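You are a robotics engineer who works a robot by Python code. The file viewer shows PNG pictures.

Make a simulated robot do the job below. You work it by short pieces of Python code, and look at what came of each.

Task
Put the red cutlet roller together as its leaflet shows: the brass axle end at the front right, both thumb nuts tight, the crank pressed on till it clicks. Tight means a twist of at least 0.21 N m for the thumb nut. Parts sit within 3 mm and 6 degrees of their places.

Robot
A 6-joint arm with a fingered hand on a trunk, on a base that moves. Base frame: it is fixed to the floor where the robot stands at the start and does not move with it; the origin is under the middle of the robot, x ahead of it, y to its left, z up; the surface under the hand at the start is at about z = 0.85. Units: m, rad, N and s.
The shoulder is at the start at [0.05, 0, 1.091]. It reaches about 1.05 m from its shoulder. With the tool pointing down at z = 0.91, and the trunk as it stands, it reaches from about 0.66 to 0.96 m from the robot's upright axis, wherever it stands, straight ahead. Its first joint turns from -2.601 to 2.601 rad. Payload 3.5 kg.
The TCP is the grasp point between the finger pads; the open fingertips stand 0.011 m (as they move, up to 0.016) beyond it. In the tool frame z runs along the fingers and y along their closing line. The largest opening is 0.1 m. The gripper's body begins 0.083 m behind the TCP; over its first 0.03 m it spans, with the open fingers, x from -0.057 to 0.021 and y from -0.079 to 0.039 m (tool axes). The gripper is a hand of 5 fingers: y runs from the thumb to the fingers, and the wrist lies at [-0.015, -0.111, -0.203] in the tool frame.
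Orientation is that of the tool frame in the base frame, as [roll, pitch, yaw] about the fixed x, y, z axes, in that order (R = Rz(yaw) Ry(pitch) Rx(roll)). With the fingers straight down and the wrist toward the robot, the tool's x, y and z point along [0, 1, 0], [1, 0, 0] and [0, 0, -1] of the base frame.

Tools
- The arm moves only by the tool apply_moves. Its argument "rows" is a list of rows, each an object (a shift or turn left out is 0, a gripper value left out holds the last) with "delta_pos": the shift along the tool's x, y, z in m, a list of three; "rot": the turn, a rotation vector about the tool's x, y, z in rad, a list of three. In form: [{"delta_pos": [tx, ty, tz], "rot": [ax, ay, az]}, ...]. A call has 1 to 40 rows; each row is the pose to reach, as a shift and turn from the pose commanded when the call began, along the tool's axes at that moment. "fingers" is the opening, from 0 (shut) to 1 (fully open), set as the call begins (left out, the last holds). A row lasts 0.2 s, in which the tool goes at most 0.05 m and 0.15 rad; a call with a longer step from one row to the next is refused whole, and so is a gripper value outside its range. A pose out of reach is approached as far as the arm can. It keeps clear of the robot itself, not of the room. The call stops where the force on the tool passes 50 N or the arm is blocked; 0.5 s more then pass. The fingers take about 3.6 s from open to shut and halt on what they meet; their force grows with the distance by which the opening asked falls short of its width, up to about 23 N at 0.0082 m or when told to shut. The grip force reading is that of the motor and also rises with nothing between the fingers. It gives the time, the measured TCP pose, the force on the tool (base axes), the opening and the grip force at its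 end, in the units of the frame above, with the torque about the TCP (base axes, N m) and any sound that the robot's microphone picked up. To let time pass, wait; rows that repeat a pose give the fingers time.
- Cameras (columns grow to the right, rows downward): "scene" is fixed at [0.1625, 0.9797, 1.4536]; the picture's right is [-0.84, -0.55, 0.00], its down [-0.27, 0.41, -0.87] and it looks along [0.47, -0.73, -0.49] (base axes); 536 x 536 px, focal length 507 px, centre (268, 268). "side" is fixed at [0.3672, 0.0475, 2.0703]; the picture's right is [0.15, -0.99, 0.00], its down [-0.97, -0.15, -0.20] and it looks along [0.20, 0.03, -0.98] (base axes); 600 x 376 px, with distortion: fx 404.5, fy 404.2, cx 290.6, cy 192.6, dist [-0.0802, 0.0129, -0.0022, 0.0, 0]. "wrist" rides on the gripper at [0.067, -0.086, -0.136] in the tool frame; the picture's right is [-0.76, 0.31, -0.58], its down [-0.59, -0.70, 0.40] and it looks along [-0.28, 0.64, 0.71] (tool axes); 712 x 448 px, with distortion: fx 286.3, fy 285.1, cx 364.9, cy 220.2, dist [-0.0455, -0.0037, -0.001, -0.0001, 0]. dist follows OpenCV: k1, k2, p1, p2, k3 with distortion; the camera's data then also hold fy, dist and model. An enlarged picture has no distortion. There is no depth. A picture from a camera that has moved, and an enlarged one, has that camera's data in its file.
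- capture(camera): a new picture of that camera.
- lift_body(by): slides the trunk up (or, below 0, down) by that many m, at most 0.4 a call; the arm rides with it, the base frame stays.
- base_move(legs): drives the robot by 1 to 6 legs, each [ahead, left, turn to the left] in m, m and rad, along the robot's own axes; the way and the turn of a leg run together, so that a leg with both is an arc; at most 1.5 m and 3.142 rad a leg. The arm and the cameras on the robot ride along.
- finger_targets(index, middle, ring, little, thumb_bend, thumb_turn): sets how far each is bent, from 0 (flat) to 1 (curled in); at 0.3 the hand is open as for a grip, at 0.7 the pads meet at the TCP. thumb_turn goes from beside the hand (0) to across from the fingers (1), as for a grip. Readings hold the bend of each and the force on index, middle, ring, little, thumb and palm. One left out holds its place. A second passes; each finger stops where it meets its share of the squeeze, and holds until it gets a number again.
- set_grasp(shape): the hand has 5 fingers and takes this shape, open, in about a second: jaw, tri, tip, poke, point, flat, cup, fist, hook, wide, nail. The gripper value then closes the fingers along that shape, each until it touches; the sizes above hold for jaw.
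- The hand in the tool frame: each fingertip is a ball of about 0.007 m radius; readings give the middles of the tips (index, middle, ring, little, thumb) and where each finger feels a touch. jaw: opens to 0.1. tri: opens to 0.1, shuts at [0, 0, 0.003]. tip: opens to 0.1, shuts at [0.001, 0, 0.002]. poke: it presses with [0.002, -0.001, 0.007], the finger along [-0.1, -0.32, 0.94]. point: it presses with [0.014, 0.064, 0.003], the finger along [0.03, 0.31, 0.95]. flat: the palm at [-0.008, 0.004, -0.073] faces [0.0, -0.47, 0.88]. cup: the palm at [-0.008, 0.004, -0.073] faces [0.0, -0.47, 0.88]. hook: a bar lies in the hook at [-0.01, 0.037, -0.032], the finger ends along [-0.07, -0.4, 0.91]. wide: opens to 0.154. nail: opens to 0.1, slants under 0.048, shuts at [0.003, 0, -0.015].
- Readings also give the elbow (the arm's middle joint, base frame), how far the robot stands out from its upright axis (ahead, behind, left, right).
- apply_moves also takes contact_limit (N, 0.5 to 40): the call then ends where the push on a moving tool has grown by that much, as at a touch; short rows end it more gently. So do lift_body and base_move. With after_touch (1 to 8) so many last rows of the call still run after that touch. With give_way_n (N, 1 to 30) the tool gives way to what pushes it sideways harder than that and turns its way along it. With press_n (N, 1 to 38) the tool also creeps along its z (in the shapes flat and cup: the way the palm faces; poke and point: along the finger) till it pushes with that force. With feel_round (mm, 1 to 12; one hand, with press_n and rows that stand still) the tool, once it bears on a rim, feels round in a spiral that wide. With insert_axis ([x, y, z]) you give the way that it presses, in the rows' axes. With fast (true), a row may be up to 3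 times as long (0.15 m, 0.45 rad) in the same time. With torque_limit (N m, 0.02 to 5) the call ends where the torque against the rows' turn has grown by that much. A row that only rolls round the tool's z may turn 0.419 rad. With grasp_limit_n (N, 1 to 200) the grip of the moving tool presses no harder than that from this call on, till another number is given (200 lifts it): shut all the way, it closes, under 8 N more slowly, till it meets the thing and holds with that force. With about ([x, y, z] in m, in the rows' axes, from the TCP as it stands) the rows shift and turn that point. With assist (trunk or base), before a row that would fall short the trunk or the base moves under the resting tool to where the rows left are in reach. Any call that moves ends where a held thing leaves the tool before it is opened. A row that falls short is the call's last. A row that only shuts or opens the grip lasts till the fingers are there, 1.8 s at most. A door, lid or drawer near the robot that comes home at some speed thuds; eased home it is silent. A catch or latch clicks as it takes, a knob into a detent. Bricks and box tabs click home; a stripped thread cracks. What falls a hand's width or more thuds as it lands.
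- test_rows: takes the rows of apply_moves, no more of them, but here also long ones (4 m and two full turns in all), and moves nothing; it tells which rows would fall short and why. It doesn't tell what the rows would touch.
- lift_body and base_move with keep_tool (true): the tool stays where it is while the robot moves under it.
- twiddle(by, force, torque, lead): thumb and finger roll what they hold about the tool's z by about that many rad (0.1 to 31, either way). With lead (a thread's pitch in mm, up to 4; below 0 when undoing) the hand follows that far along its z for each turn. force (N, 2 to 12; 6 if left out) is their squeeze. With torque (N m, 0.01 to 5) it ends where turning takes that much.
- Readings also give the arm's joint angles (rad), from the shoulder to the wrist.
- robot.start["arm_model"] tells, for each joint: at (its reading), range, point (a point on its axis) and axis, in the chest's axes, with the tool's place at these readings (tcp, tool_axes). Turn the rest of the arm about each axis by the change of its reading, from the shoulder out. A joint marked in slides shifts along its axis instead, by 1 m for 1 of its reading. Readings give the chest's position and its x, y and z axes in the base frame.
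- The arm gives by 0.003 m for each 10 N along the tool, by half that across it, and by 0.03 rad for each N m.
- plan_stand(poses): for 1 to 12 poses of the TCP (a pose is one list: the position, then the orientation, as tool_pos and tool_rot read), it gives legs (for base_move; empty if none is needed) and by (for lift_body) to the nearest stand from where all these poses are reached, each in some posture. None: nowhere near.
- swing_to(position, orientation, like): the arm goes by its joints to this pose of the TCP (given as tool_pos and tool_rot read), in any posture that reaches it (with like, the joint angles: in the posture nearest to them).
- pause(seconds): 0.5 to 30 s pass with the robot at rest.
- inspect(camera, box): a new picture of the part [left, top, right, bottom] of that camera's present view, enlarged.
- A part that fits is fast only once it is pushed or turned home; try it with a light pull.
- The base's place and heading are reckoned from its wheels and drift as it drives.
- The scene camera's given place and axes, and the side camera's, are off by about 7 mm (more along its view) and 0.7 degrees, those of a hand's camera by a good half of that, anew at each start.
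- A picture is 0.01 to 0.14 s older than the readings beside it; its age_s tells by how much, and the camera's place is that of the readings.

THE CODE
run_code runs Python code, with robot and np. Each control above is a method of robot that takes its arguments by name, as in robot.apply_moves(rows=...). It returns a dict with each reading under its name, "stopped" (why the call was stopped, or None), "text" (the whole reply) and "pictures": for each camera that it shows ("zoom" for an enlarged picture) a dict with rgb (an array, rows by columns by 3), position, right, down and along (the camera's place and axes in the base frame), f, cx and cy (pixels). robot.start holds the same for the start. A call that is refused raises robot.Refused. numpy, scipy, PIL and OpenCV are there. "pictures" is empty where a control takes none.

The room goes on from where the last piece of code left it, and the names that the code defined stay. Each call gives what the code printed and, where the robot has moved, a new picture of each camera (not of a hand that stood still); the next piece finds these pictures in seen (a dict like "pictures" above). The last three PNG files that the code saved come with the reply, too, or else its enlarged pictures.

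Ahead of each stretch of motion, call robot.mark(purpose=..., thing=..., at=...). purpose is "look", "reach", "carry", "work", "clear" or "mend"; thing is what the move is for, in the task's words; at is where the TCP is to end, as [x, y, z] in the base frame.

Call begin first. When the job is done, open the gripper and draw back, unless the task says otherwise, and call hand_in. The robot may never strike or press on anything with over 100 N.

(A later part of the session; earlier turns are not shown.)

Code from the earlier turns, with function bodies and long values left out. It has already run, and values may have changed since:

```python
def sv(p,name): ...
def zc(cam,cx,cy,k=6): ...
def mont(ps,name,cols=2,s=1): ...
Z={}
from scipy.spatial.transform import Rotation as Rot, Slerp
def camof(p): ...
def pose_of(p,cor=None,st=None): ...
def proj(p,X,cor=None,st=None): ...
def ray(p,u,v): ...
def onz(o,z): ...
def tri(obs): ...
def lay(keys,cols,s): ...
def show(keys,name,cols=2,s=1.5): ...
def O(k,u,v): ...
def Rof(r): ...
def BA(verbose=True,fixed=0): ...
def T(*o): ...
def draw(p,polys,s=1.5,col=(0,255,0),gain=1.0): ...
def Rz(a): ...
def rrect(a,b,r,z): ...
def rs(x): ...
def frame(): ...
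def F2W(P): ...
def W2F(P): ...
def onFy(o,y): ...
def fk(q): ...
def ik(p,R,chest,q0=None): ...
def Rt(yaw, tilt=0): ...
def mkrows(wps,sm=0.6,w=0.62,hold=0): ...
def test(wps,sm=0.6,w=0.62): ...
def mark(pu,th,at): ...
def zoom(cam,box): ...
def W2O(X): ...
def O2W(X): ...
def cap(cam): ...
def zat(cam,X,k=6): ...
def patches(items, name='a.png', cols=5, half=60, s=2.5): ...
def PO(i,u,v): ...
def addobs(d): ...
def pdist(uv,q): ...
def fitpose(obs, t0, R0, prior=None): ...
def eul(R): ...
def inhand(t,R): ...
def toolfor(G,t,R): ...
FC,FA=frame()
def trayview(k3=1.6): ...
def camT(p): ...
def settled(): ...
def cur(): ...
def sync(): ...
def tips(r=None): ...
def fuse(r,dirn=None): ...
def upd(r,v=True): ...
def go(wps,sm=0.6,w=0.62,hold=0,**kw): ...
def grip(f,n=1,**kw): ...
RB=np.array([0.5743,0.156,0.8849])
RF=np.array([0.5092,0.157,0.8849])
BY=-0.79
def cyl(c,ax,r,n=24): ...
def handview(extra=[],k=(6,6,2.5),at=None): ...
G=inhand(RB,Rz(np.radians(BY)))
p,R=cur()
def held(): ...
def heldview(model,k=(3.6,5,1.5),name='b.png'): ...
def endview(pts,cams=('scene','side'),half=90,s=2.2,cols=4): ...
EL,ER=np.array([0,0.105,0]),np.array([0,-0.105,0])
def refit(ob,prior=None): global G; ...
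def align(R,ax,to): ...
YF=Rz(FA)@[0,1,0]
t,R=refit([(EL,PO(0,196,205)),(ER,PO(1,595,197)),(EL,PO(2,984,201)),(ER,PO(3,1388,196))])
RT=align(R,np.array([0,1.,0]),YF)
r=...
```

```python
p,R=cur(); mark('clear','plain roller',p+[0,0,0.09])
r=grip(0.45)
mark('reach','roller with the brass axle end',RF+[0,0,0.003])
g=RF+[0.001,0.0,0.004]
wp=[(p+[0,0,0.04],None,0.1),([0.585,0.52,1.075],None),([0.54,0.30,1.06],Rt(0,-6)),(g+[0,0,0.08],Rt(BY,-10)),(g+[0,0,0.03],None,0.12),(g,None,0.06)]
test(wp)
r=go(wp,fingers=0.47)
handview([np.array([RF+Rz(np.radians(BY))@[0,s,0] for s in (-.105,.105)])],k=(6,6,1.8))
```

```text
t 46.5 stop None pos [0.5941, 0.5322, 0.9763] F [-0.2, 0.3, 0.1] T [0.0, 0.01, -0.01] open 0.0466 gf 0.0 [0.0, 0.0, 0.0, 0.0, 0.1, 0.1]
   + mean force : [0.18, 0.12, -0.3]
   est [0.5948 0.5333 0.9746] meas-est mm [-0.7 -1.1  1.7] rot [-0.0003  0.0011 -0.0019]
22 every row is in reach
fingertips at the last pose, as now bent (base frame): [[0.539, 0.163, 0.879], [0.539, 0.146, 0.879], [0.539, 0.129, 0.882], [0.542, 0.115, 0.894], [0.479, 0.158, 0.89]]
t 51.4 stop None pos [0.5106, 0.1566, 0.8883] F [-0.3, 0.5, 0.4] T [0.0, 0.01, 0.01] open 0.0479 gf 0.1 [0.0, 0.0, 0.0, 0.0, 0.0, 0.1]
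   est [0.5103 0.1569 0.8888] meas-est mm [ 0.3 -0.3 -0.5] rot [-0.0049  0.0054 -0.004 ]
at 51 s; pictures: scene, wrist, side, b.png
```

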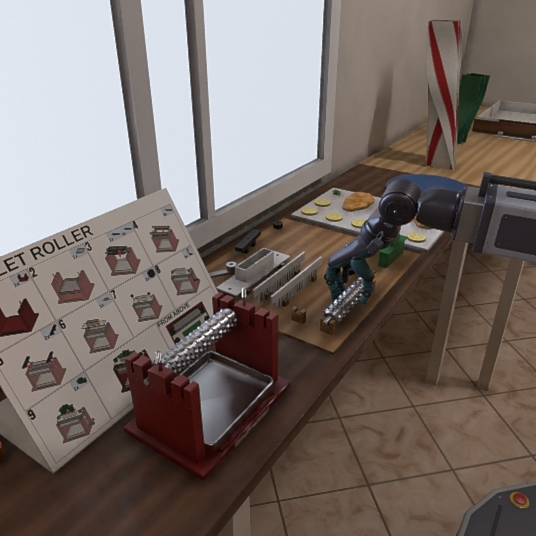

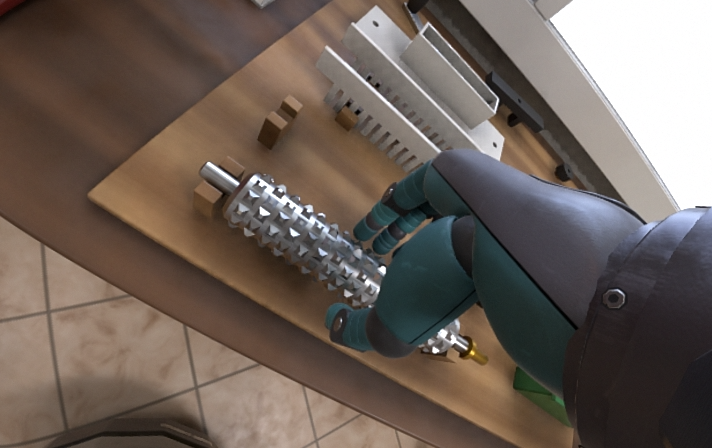

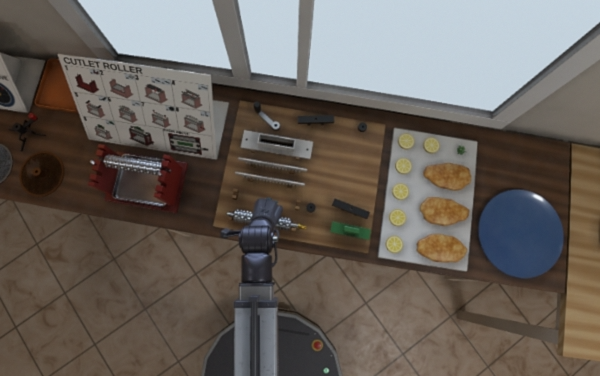

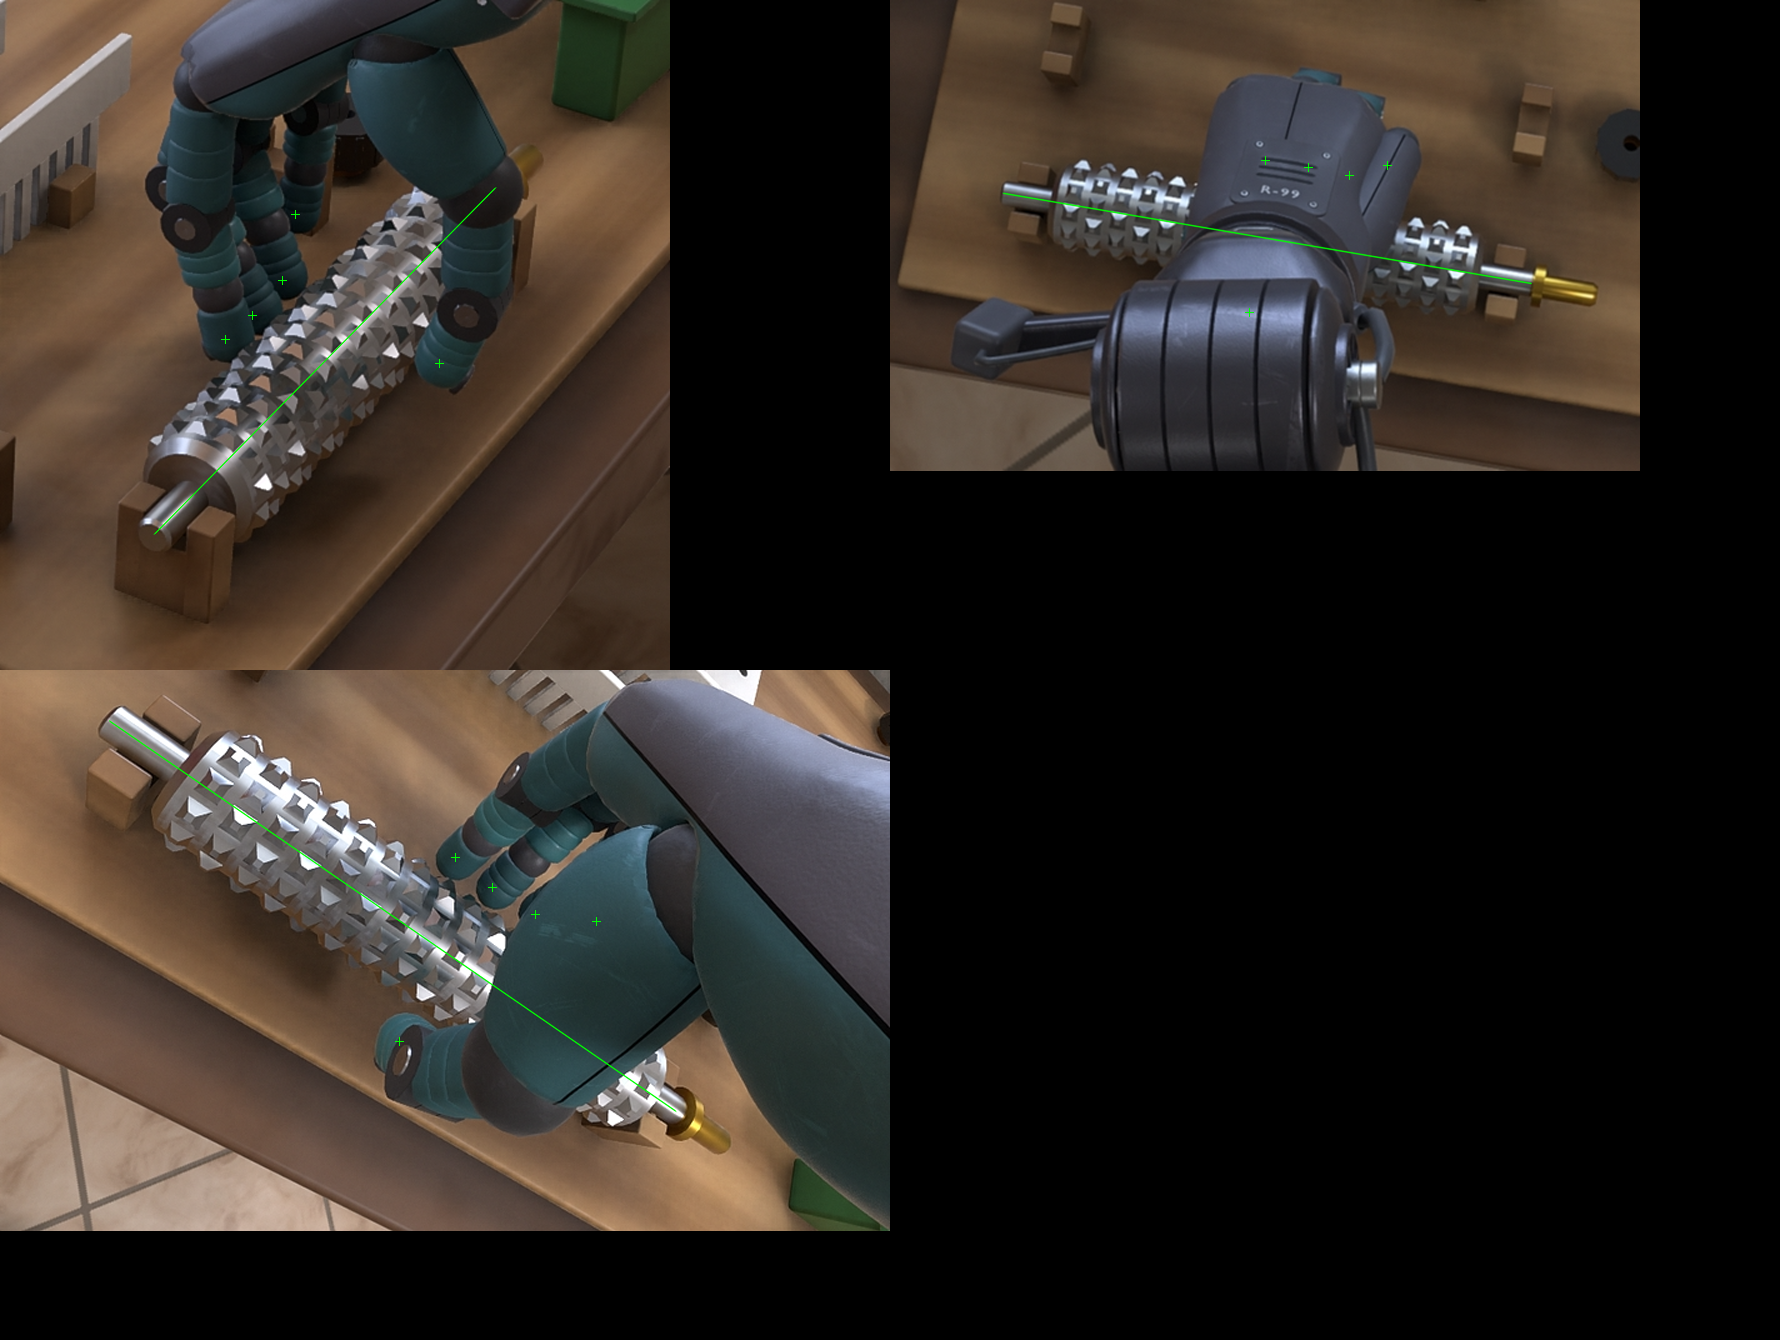

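```python
r=grip(0.0); print(r['fingertips'])
assert r['grasp_force']>18 and r['opening']>0.024
mark('carry','roller with the brass axle end',F2W([-0.021,0,0.976]))
G=inhand(RF,Rz(np.radians(BY)))
p,R=cur()
wp=[(p+[0,0,0.03],None,0.06),([0.535,0.19,1.04],Rt(0,-3),0.17),([0.548,0.31,1.09],Rt(0,12),0.17),(F2W([-0.023,0.002,1.088]),Rt(0,44),0.17),(F2W([-0.023,0.002,1.03]),None,0.07)]
r=go(wp,sm=0.7); print(r['fingertips'])
EB=np.array([0,-0.131,0])
endview([EL,EB])
```

```text
t 53.8 stop None pos [0.5107, 0.1567, 0.8885] F [1.2, 0.1, 6.1] T [0.04, 0.02, 0.12] open 0.0262 gf 22.7 [11.4, 7.0, 4.4, 0.1, 23.1, 0.0]
   + mean force : [0.11, -0.26, 1.13]
   + touch : [[0.0062, 0.0173, 0.005], [-0.0104, 0.0166, 0.0047], [-0.0279, 0.0158, 0.0013], None, [0.0009, -0.0188, 0.0031]]
   est [0.5103 0.1569 0.8888] meas-est mm [ 0.4 -0.2 -0.3] rot [-0.0022  0.003  -0.0011]
[[0.0052, 0.0212, 0.0045], [-0.0111, 0.0209, 0.0037], [-0.0282, 0.0196, 0.0011], [-0.0429, 0.0178, -0.0119], [-0.0002, -0.0229, 0.0027]]
t 59.5 stop None pos [0.5502, 0.5338, 1.0293] F [0.2, -0.8, -4.6] T [0.02, 0.02, -0.03] open 0.0257 gf 23.1 [10.6, 5.3, 2.8, 0.0, 21.2, 0.1]
   + touch : [[0.0049, 0.0162, 0.0049], [-0.0111, 0.016, 0.0042], [-0.0271, 0.0148, 0.0005], None, [-0.0001, -0.0184, 0.0031]]
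   est [0.55   0.533  1.0299] meas-est mm [ 0.2  0.8 -0.6] rot [ 0.0004 -0.0027  0.0013]
[[0.0052, 0.0212, 0.0045], [-0.0118, 0.0211, 0.0034], [-0.0271, 0.021, 0.0001], [-0.0429, 0.0178, -0.0119], [-0.0002, -0.0229, 0.0027]]
[(0, '0'), (1, '1'), (2, '0'), (3, '1')]
at 60 s; pictures: scene, wrist, side, a.png
```

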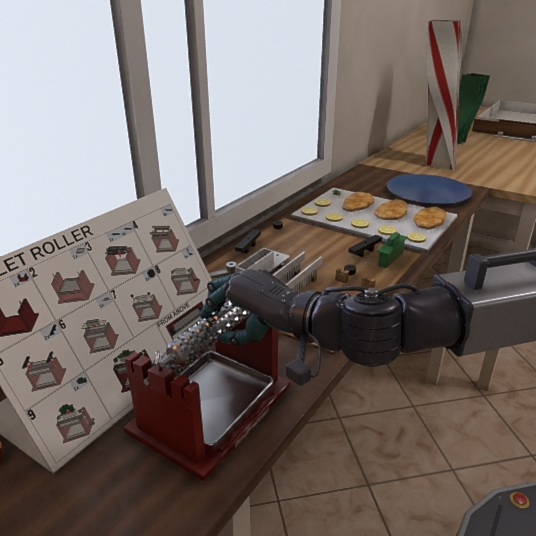

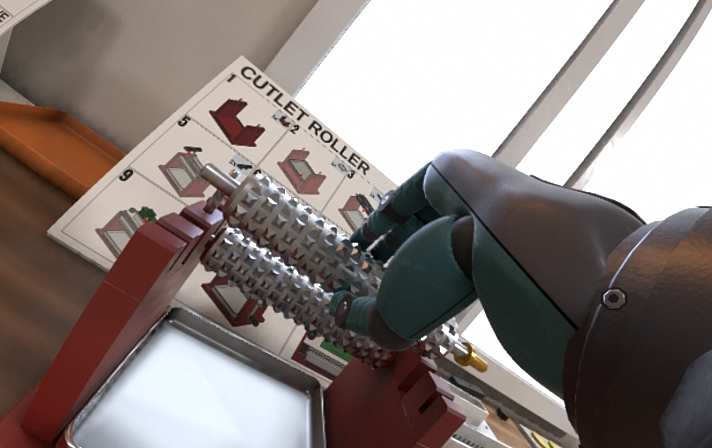

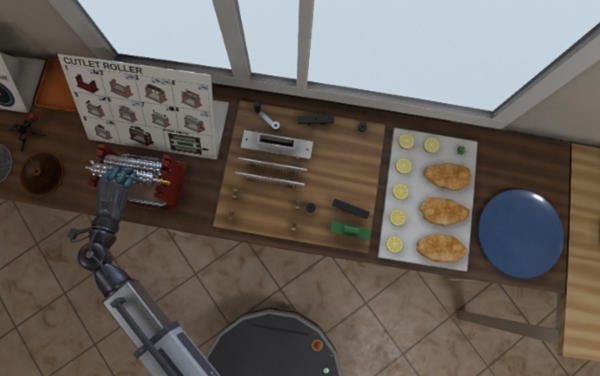

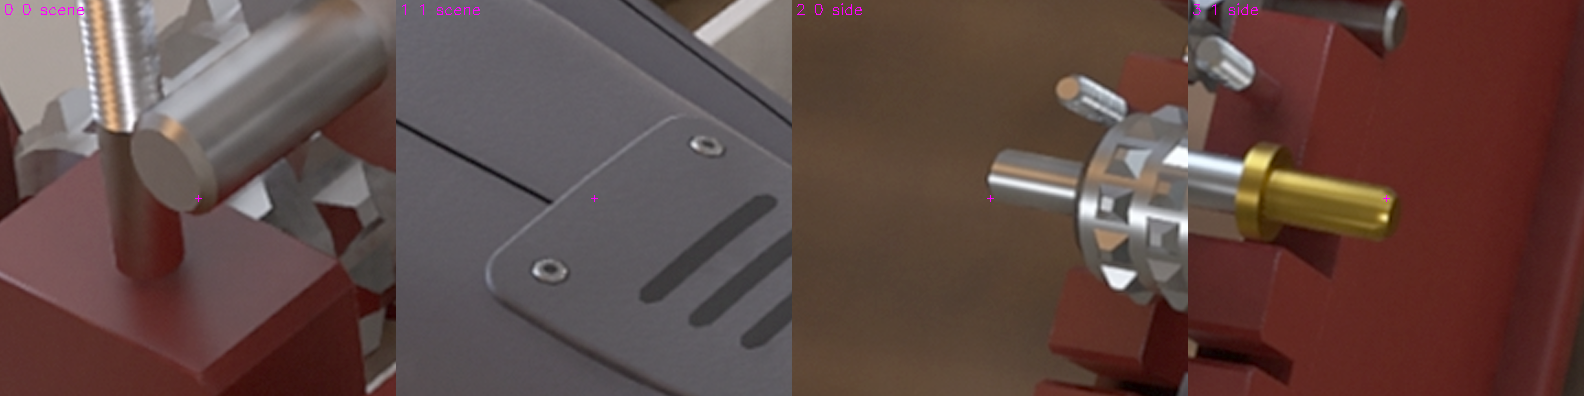

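```python
t,R=refit([(EL,PO(0,166,167)),(EL,PO(2,996,177.5)),(EB,PO(3,1394,215))],prior=np.array([1,1,1,30,30,30.]))
def wallpoly(y):
    zt=1.0013; P=[(-.06,0.867),(-.06,zt-.002),(-.0585,zt)]
    for c,h,d in [(-.046,.0025,.02),(-.021,.0053,.03),(.021,.0053,.03),(.046,.0025,.02)]:
        P+=[(c-h-.0015,zt),(c-h,zt-.002),(c-h,zt-d),(c+h,zt-d),(c+h,zt-.002),(c+h+.0015,zt)]
    P+=[(.0585,zt),(.06,zt-.002),(.06,.867)]
    return F2W([[a,y,b] for a,b in P])
WALLS=[wallpoly(y) for y in (0.086,-0.086)]
rm=[cyl(EL,[0,1,0],.0045),cyl(EB,[0,1,0],.004),cyl([0,-.105,0],[0,1,0],.0075),np.array([EL,EB])]
Z['a']=zat('wrist',F2W([-0.03,0.095,1.012]),5);Z['b']=zat('wrist',F2W([-0.03,-0.1,1.012]),4)
lay(['a','b'],2,1.25);mont([draw(Z[k],WALLS+[m@R.T+t for m in rm],1.25,gain=1.3) for k in 'ab'],'b.png')
```

```text
res mm [ 0.2  0.   0.1 -0.1 -0.2 -0.1]
part in frame [-0.0193  0.0016  1.0256] [  1.8732 -53.9079  -2.5208]
at 60 s; pictures: b.png
```

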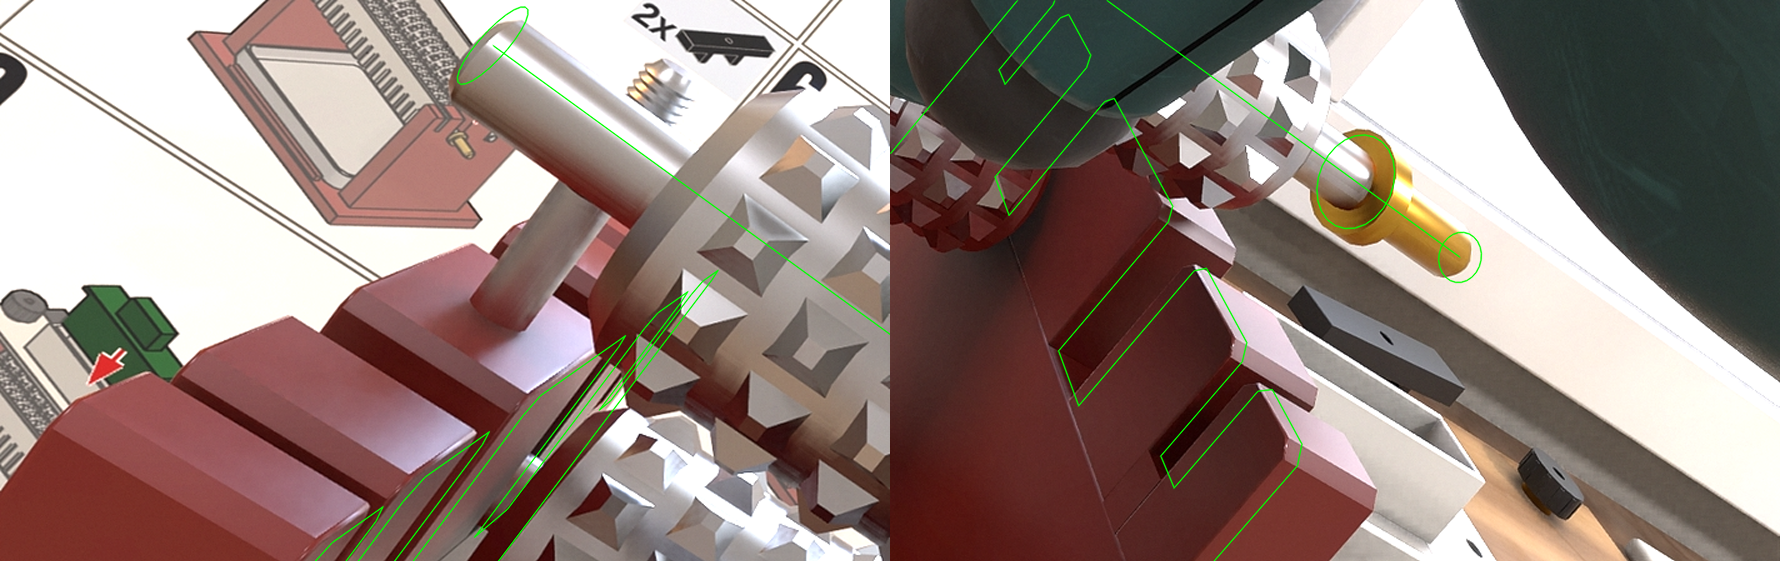

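```python
RT=align(R,np.array([0,1.,0]),YF)
r=go([(*toolfor(G,F2W([-0.021,0,1.018]),RT),0.015),(*toolfor(G,F2W([-0.021,0,0.982]),RT),0.025),(*toolfor(G,F2W([-0.021,0,0.9742]),RT),0.012)],sm=0.1,contact_limit=6)
endview([EL,EB]); print(W2F(held()[0]))
```

```text
t 63.2 stop stopped in row 14: the force on the tool changed by as much as was asked; the commanded pose now lies on the row's line, as far along as the tool got pos [0.5491, 0.5317, 0.9808] F [0.3, 0.4, -0.6] T [0.08, 0.03, -0.06] open 0.0256 gf 22.7 [11.4, 5.8, 2.4, 0.0, 21.1, 0.0]
   + touch : [[0.0055, 0.0164, 0.0053], [-0.0114, 0.0157, 0.0034], [-0.0272, 0.0156, 0.0018], None, [-0.0007, -0.0191, 0.0041]]
   est [0.5483 0.5315 0.9808] meas-est mm [0.8 0.2 0. ] rot [ 0.0031 -0.0017  0.0052]
[(0, '0'), (1, '1'), (2, '0'), (3, '1')]
[-0.0209  0.      0.9765]
at 63 s; pictures: scene, wrist, side, a.png
```

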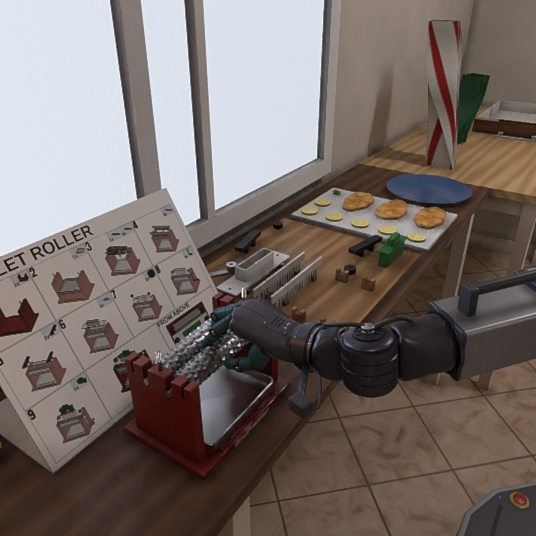

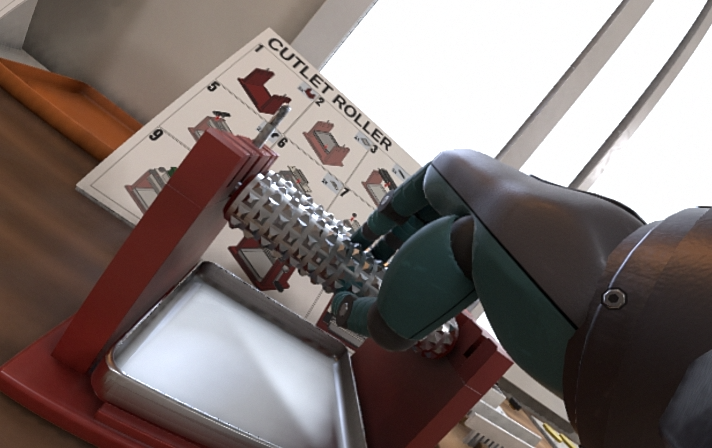

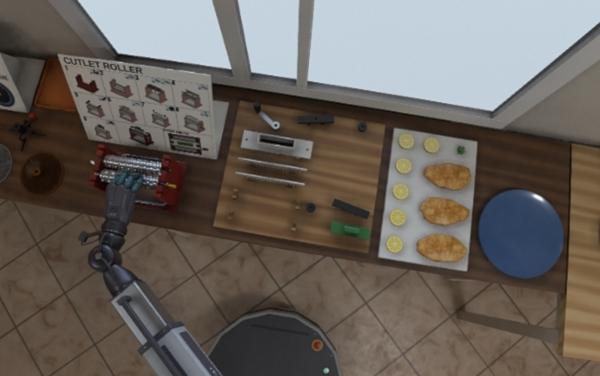

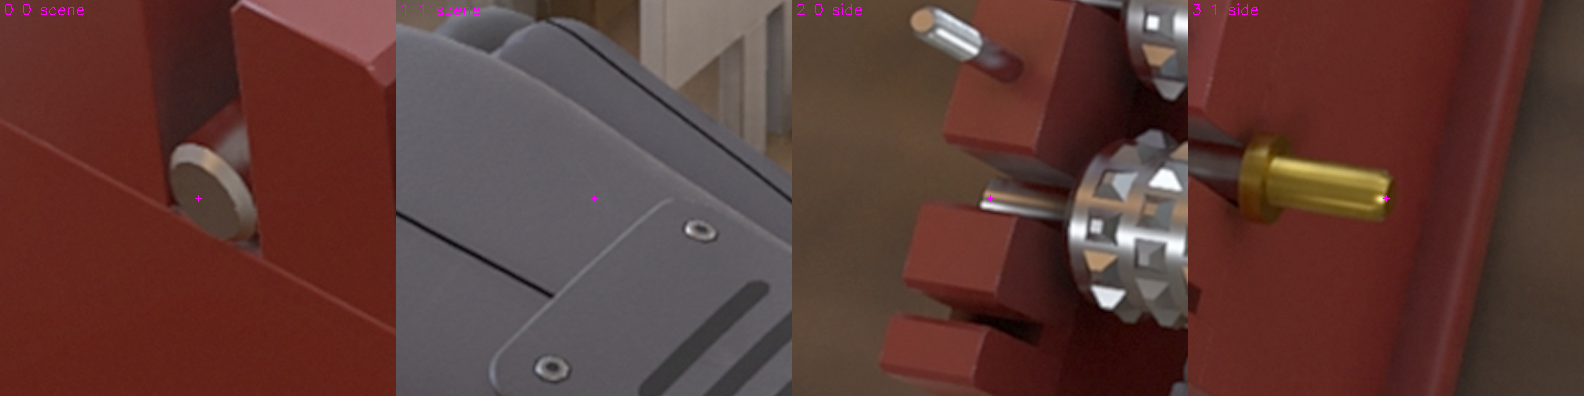

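```python
cFL=T(O('s_comb',1021,832),O('c_comb',1265,360))[0];cFR=T(O('s_comb',1637,935),O('c_comb',1601,109))[0]
cNL=T(O('s_comb',994,961),O('c_comb',1385,403))[0];cNR=T(O('s_comb',1615,1066),O('c_comb',1712,142))[0]
print(cFL,cFR,cNL,cNR); CF=(cFL+cFR)/2; CN=(cNL+cNR)/2
def ony(o,y):
    t,d=ray(*o); return t+d*(y-t[1])/d[1]
for q in [(1380,402),(1391,406),(1382,452),(1391,456)]: print(ony(O('c_comb',*q),cNL[1]))
p,R=cur(); mark('clear','roller with the brass axle end',p-R[:,2]*0.05)
r=grip(0.39)
g=CF+[0.0005,0.001,-0.001]
mark('reach','far comb',g)
wp=[(p-R[:,2]*0.045,None,0.08),([0.51,0.52,1.085],Rt(0,28)),([0.60,0.28,1.06],Rt(0,8)),(g+[0,0,0.07],Rt(BY,0)),(g+[0,0,0.018],None,0.1)]
r=go(wp[:1],sm=0.3)
r=go(wp[1:],fingers=0.16)
CM=[np.array([[0,s,0] for s in (-.1035,.1035)])]
handview([np.array([cFL,cFR])],k=(6,6,1.8))
```

```text
[0.6796 0.2572 0.9005] [0.6766 0.0506 0.8996] [0.6347 0.2579 0.9005] [0.6317 0.0512 0.8995]
[0.6368 0.2579 0.9003]
[0.6328 0.2579 0.9002]
[0.6361 0.2579 0.8822]
[0.6328 0.2579 0.882 ]
t 64.5 stop None pos [0.5488, 0.5324, 0.9802] F [0.3, -0.1, 0.7] T [0.02, -0.03, 0.0] open 0.0388 gf 0.1 [0.0, 0.0, 0.1, 0.0, 0.0, 0.0]
   + mean force : [-0.19, 0.24, -0.28]
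   est [0.5484 0.5316 0.9805] meas-est mm [ 0.4  0.8 -0.3] rot [ 0.0016 -0.0022  0.0009]
t 65.8 stop None pos [0.5168, 0.5307, 1.0119] F [0.8, -0.3, 0.3] T [-0.01, 0.02, -0.05] open 0.0387 gf 0.0 [0.1, 0.0, 0.0, 0.1, 0.0, 0.1]
   est [0.5171 0.5315 1.0127] meas-est mm [-0.3 -0.8 -0.8] rot [ 0.0013 -0.0019  0.0008]
t 69.7 stop None pos [0.6789, 0.1551, 0.917] F [-0.1, -0.6, 0.1] T [0.02, -0.02, 0.03] open 0.0169 gf 0.0 [0.0, 0.1, 0.0, 0.0, 0.0, 0.1]
   est [0.6786 0.1549 0.917 ] meas-est mm [ 0.3  0.2 -0. ] rot [-0.0036 -0.004   0.    ]
at 70 s; pictures: scene, wrist, side, b.png
```

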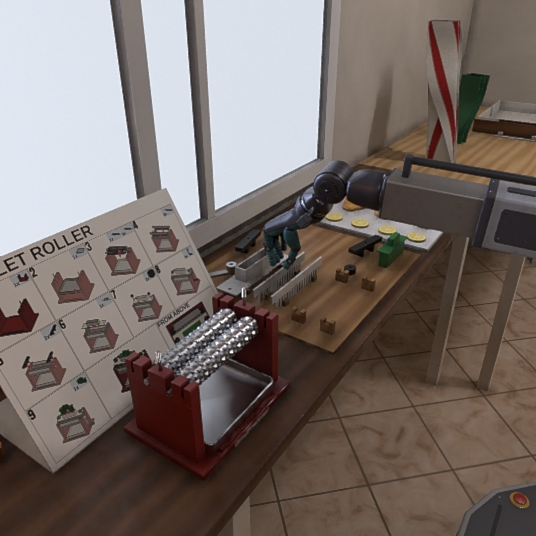

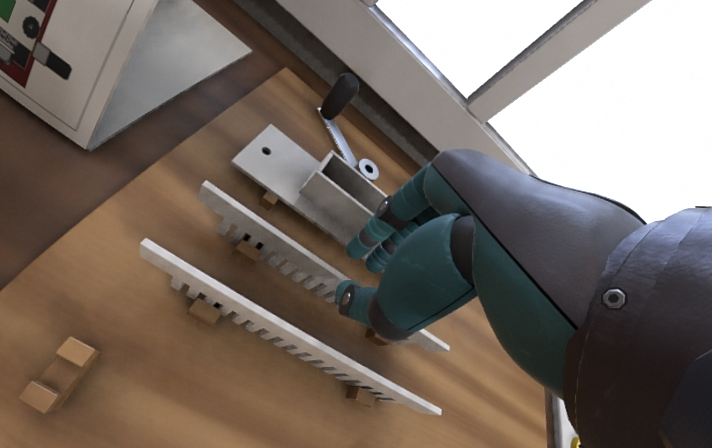

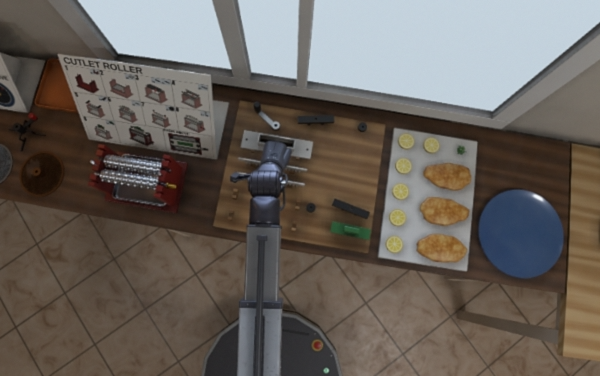

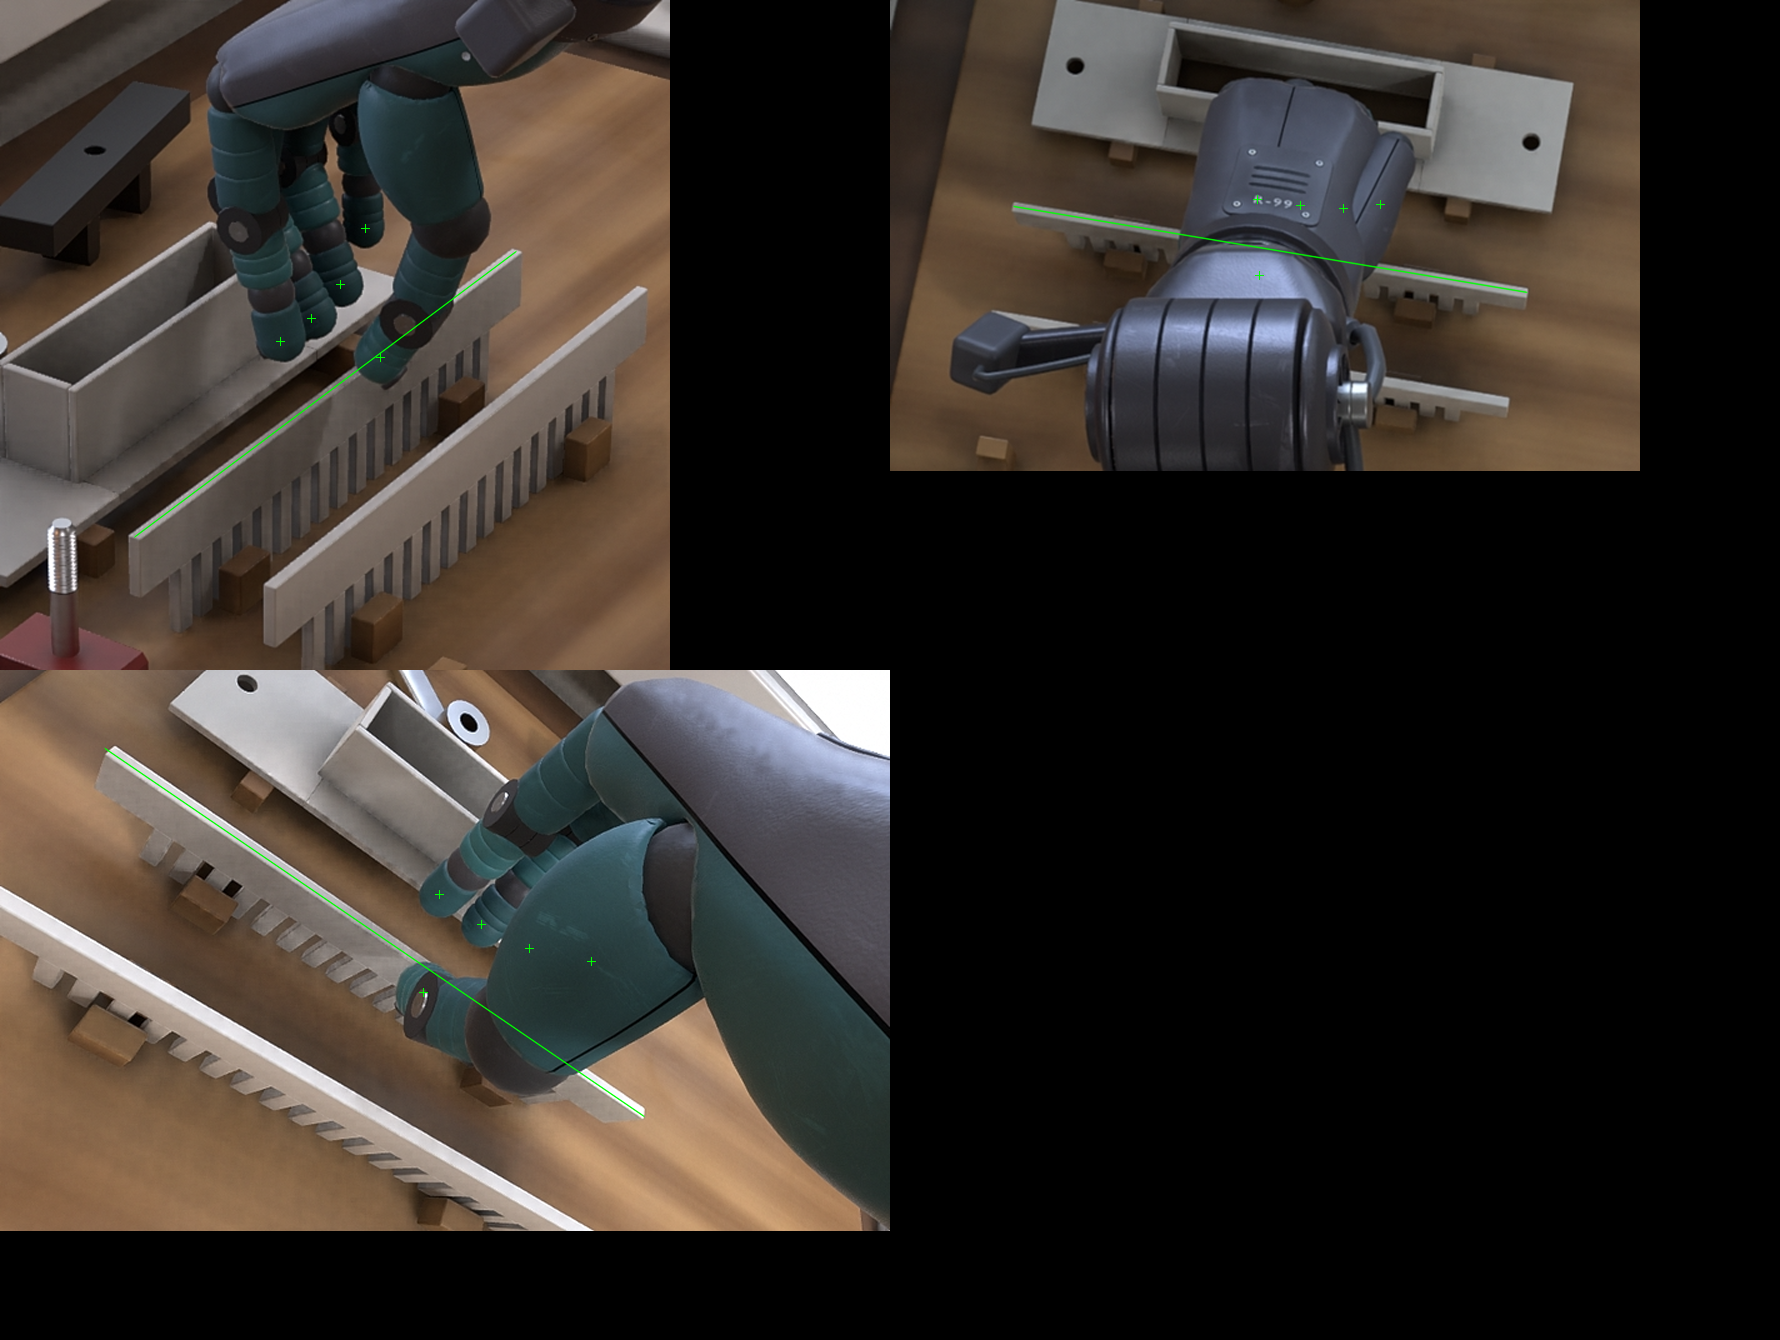

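```python
r=go([(CF+[0.0003,0.001,-0.002],Rt(BY+1,0),0.05)],sm=0.3)
r=grip(0.0); print(r['fingertips'],tips())
G=inhand(CF,Rz(np.radians(BY)))
def box(x0,x1,y0,y1,z0,z1):
    a=[[x0,y0],[x1,y0],[x1,y1],[x0,y1],[x0,y0]]
    return [np.array([q+[z] for q in a]) for z in (z0,z1)]+[np.array([q+[z0],q+[z1]]) for q in a[:4]]
COMB=box(-.0018,.0018,-.1033,.1033,-.018,0)+box(-.0015,.0015,-.082,.082,-.042,-.018)
heldview(COMB,(6,6,1.8))
```

```text
t 71.0 stop None pos [0.678, 0.1559, 0.8966] F [0.7, 0.0, -0.2] T [0.04, 0.0, -0.01] open 0.0169 gf 0.1 [0.0, 0.0, 0.1, 0.0, 0.1, 0.0]
   est [0.6783 0.1551 0.8977] meas-est mm [-0.3  0.8 -1.1] rot [0.0004 0.002  0.0025]
t 73.6 stop None pos [0.6779, 0.1546, 0.8984] F [0.6, -0.4, -0.6] T [-0.01, 0.01, 0.11] open 0.0003 gf 23.2 [11.2, 6.5, 3.1, 0.1, 20.1, 0.1]
   + mean force : [0.16, 0.03, 0.16]
   + touch : [[0.0057, 0.0012, 0.0025], [-0.0113, -0.0002, 0.0037], [-0.0274, 0.0002, 0.0007], None, [0.0002, -0.0025, 0.0023]]
   est [0.6783 0.155  0.8979] meas-est mm [-0.4 -0.4  0.5] rot [ 0.0005 -0.0003 -0.0019]
[[0.0045, 0.0046, 0.0012], [-0.0108, 0.0051, 0.0043], [-0.0272, 0.0048, 0.0004], [-0.0436, 0.0035, -0.013], [-0.0002, -0.0079, 0.0021]] [[0.6828 0.1595 0.8967]
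 [0.6834 0.1442 0.8936]
 [0.6832 0.1278 0.8974]
 [0.6819 0.1114 0.9108]
 [0.6704 0.1548 0.8958]]
at 74 s; pictures: scene, wrist, side, b.png
```

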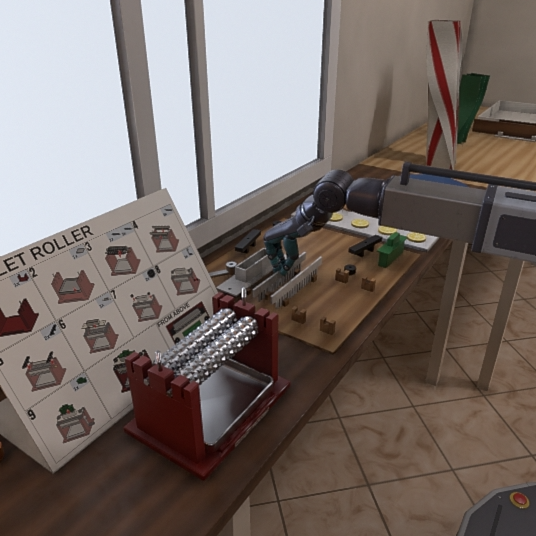

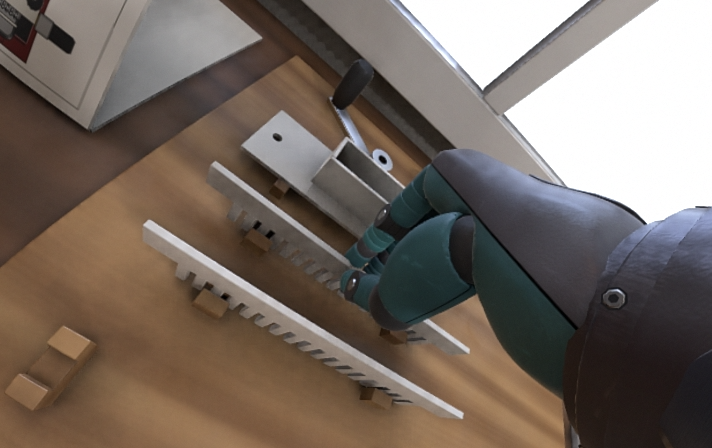

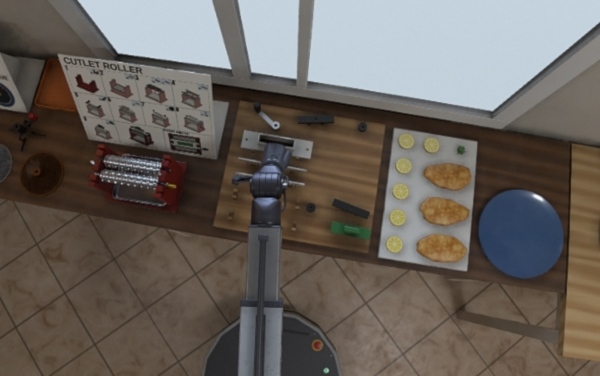

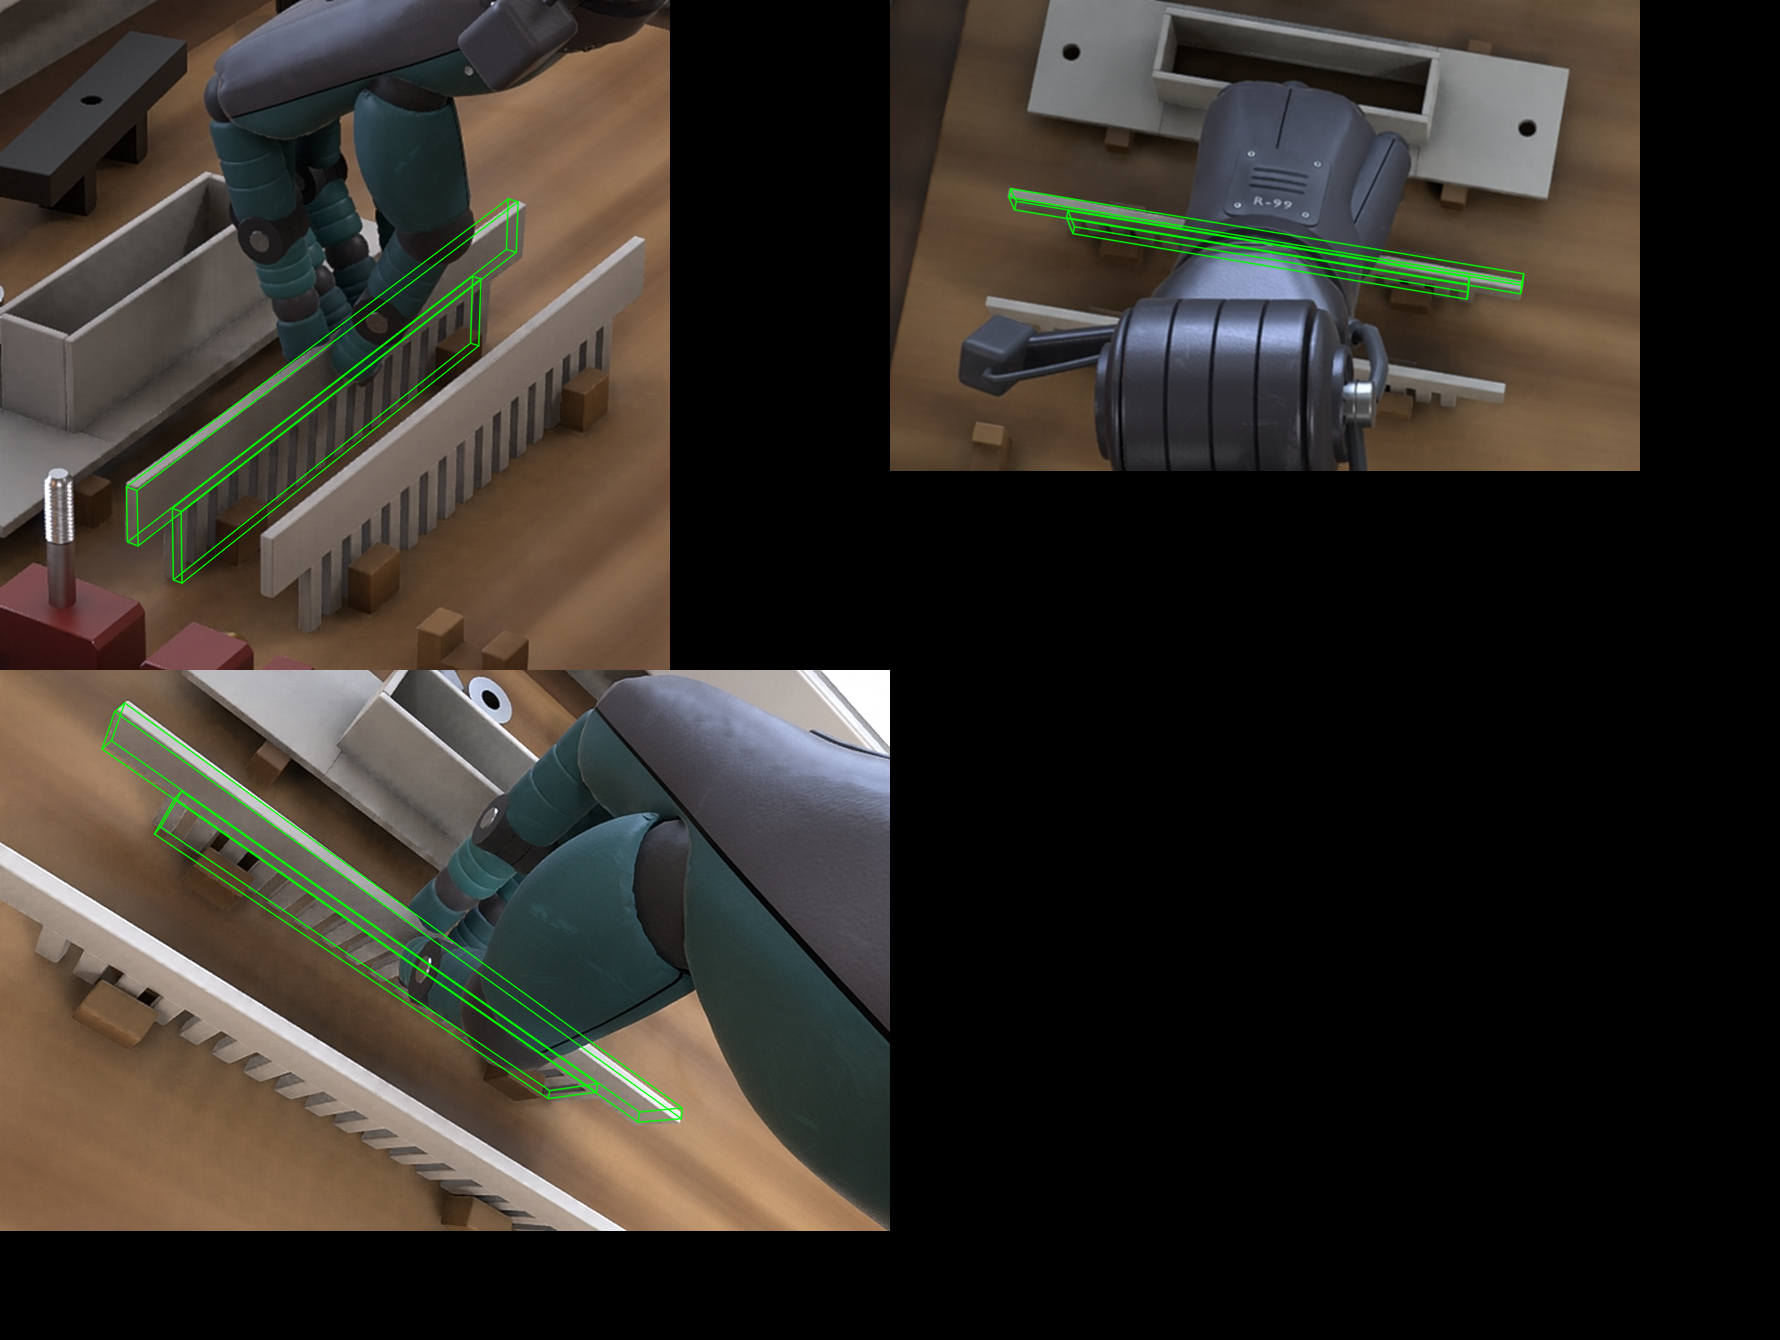

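```python
COMB=box(-.0018,.0018,-.1033,.1033,-.018,0)+box(-.0018,.0018,-.085,.085,-.042,-.018)
mark('carry','far comb',F2W([0.046,0,0.999]))
p,R=cur()
r=go([(p+[0,0,0.03],None,0.06),([0.655,0.18,1.04],None,0.17),([0.625,0.30,1.09],None,0.17),(F2W([0.047,0.002,1.085]),Rt(1.5,0),0.17),(F2W([0.047,0.002,1.05]),None,0.07)],sm=0.7)
print(r['fingertips'])
CP=[np.array(a) for a in [(0,.1033,0),(0,.1033,-.018),(0,.085,-.042),(0,-.1033,0)]]
endview(CP,('scene','side','wrist'))
```

```text
t 78.6 stop None pos [0.6201, 0.5315, 1.0492] F [-0.5, -0.8, -0.8] T [-0.04, -0.01, 0.03] open 0.0003 gf 23.0 [12.9, 6.1, 0.7, 0.0, 19.6, 0.0]
   + touch : [[0.0058, 0.0008, 0.0022], [-0.01, -0.0005, 0.0039], [-0.0275, -0.0016, 0.0004], None, [0.0001, -0.003, 0.002]]
   est [0.6199 0.5322 1.0498] meas-est mm [ 0.2 -0.7 -0.6] rot [-0.0006 -0.      0.001 ]
[[0.0045, 0.0046, 0.0012], [-0.0101, 0.0041, 0.0034], [-0.0267, 0.0039, 0.0], [-0.0436, 0.0035, -0.013], [0.0012, -0.0078, 0.002]]
[(0, '0'), (1, '1'), (2, '2'), (3, '3'), (4, '0'), (5, '1'), (6, '2'), (7, '3'), (8, '0'), (9, '1'), (10, '2'), (11, '3')]
at 79 s; pictures: scene, wrist, side, a.png
```

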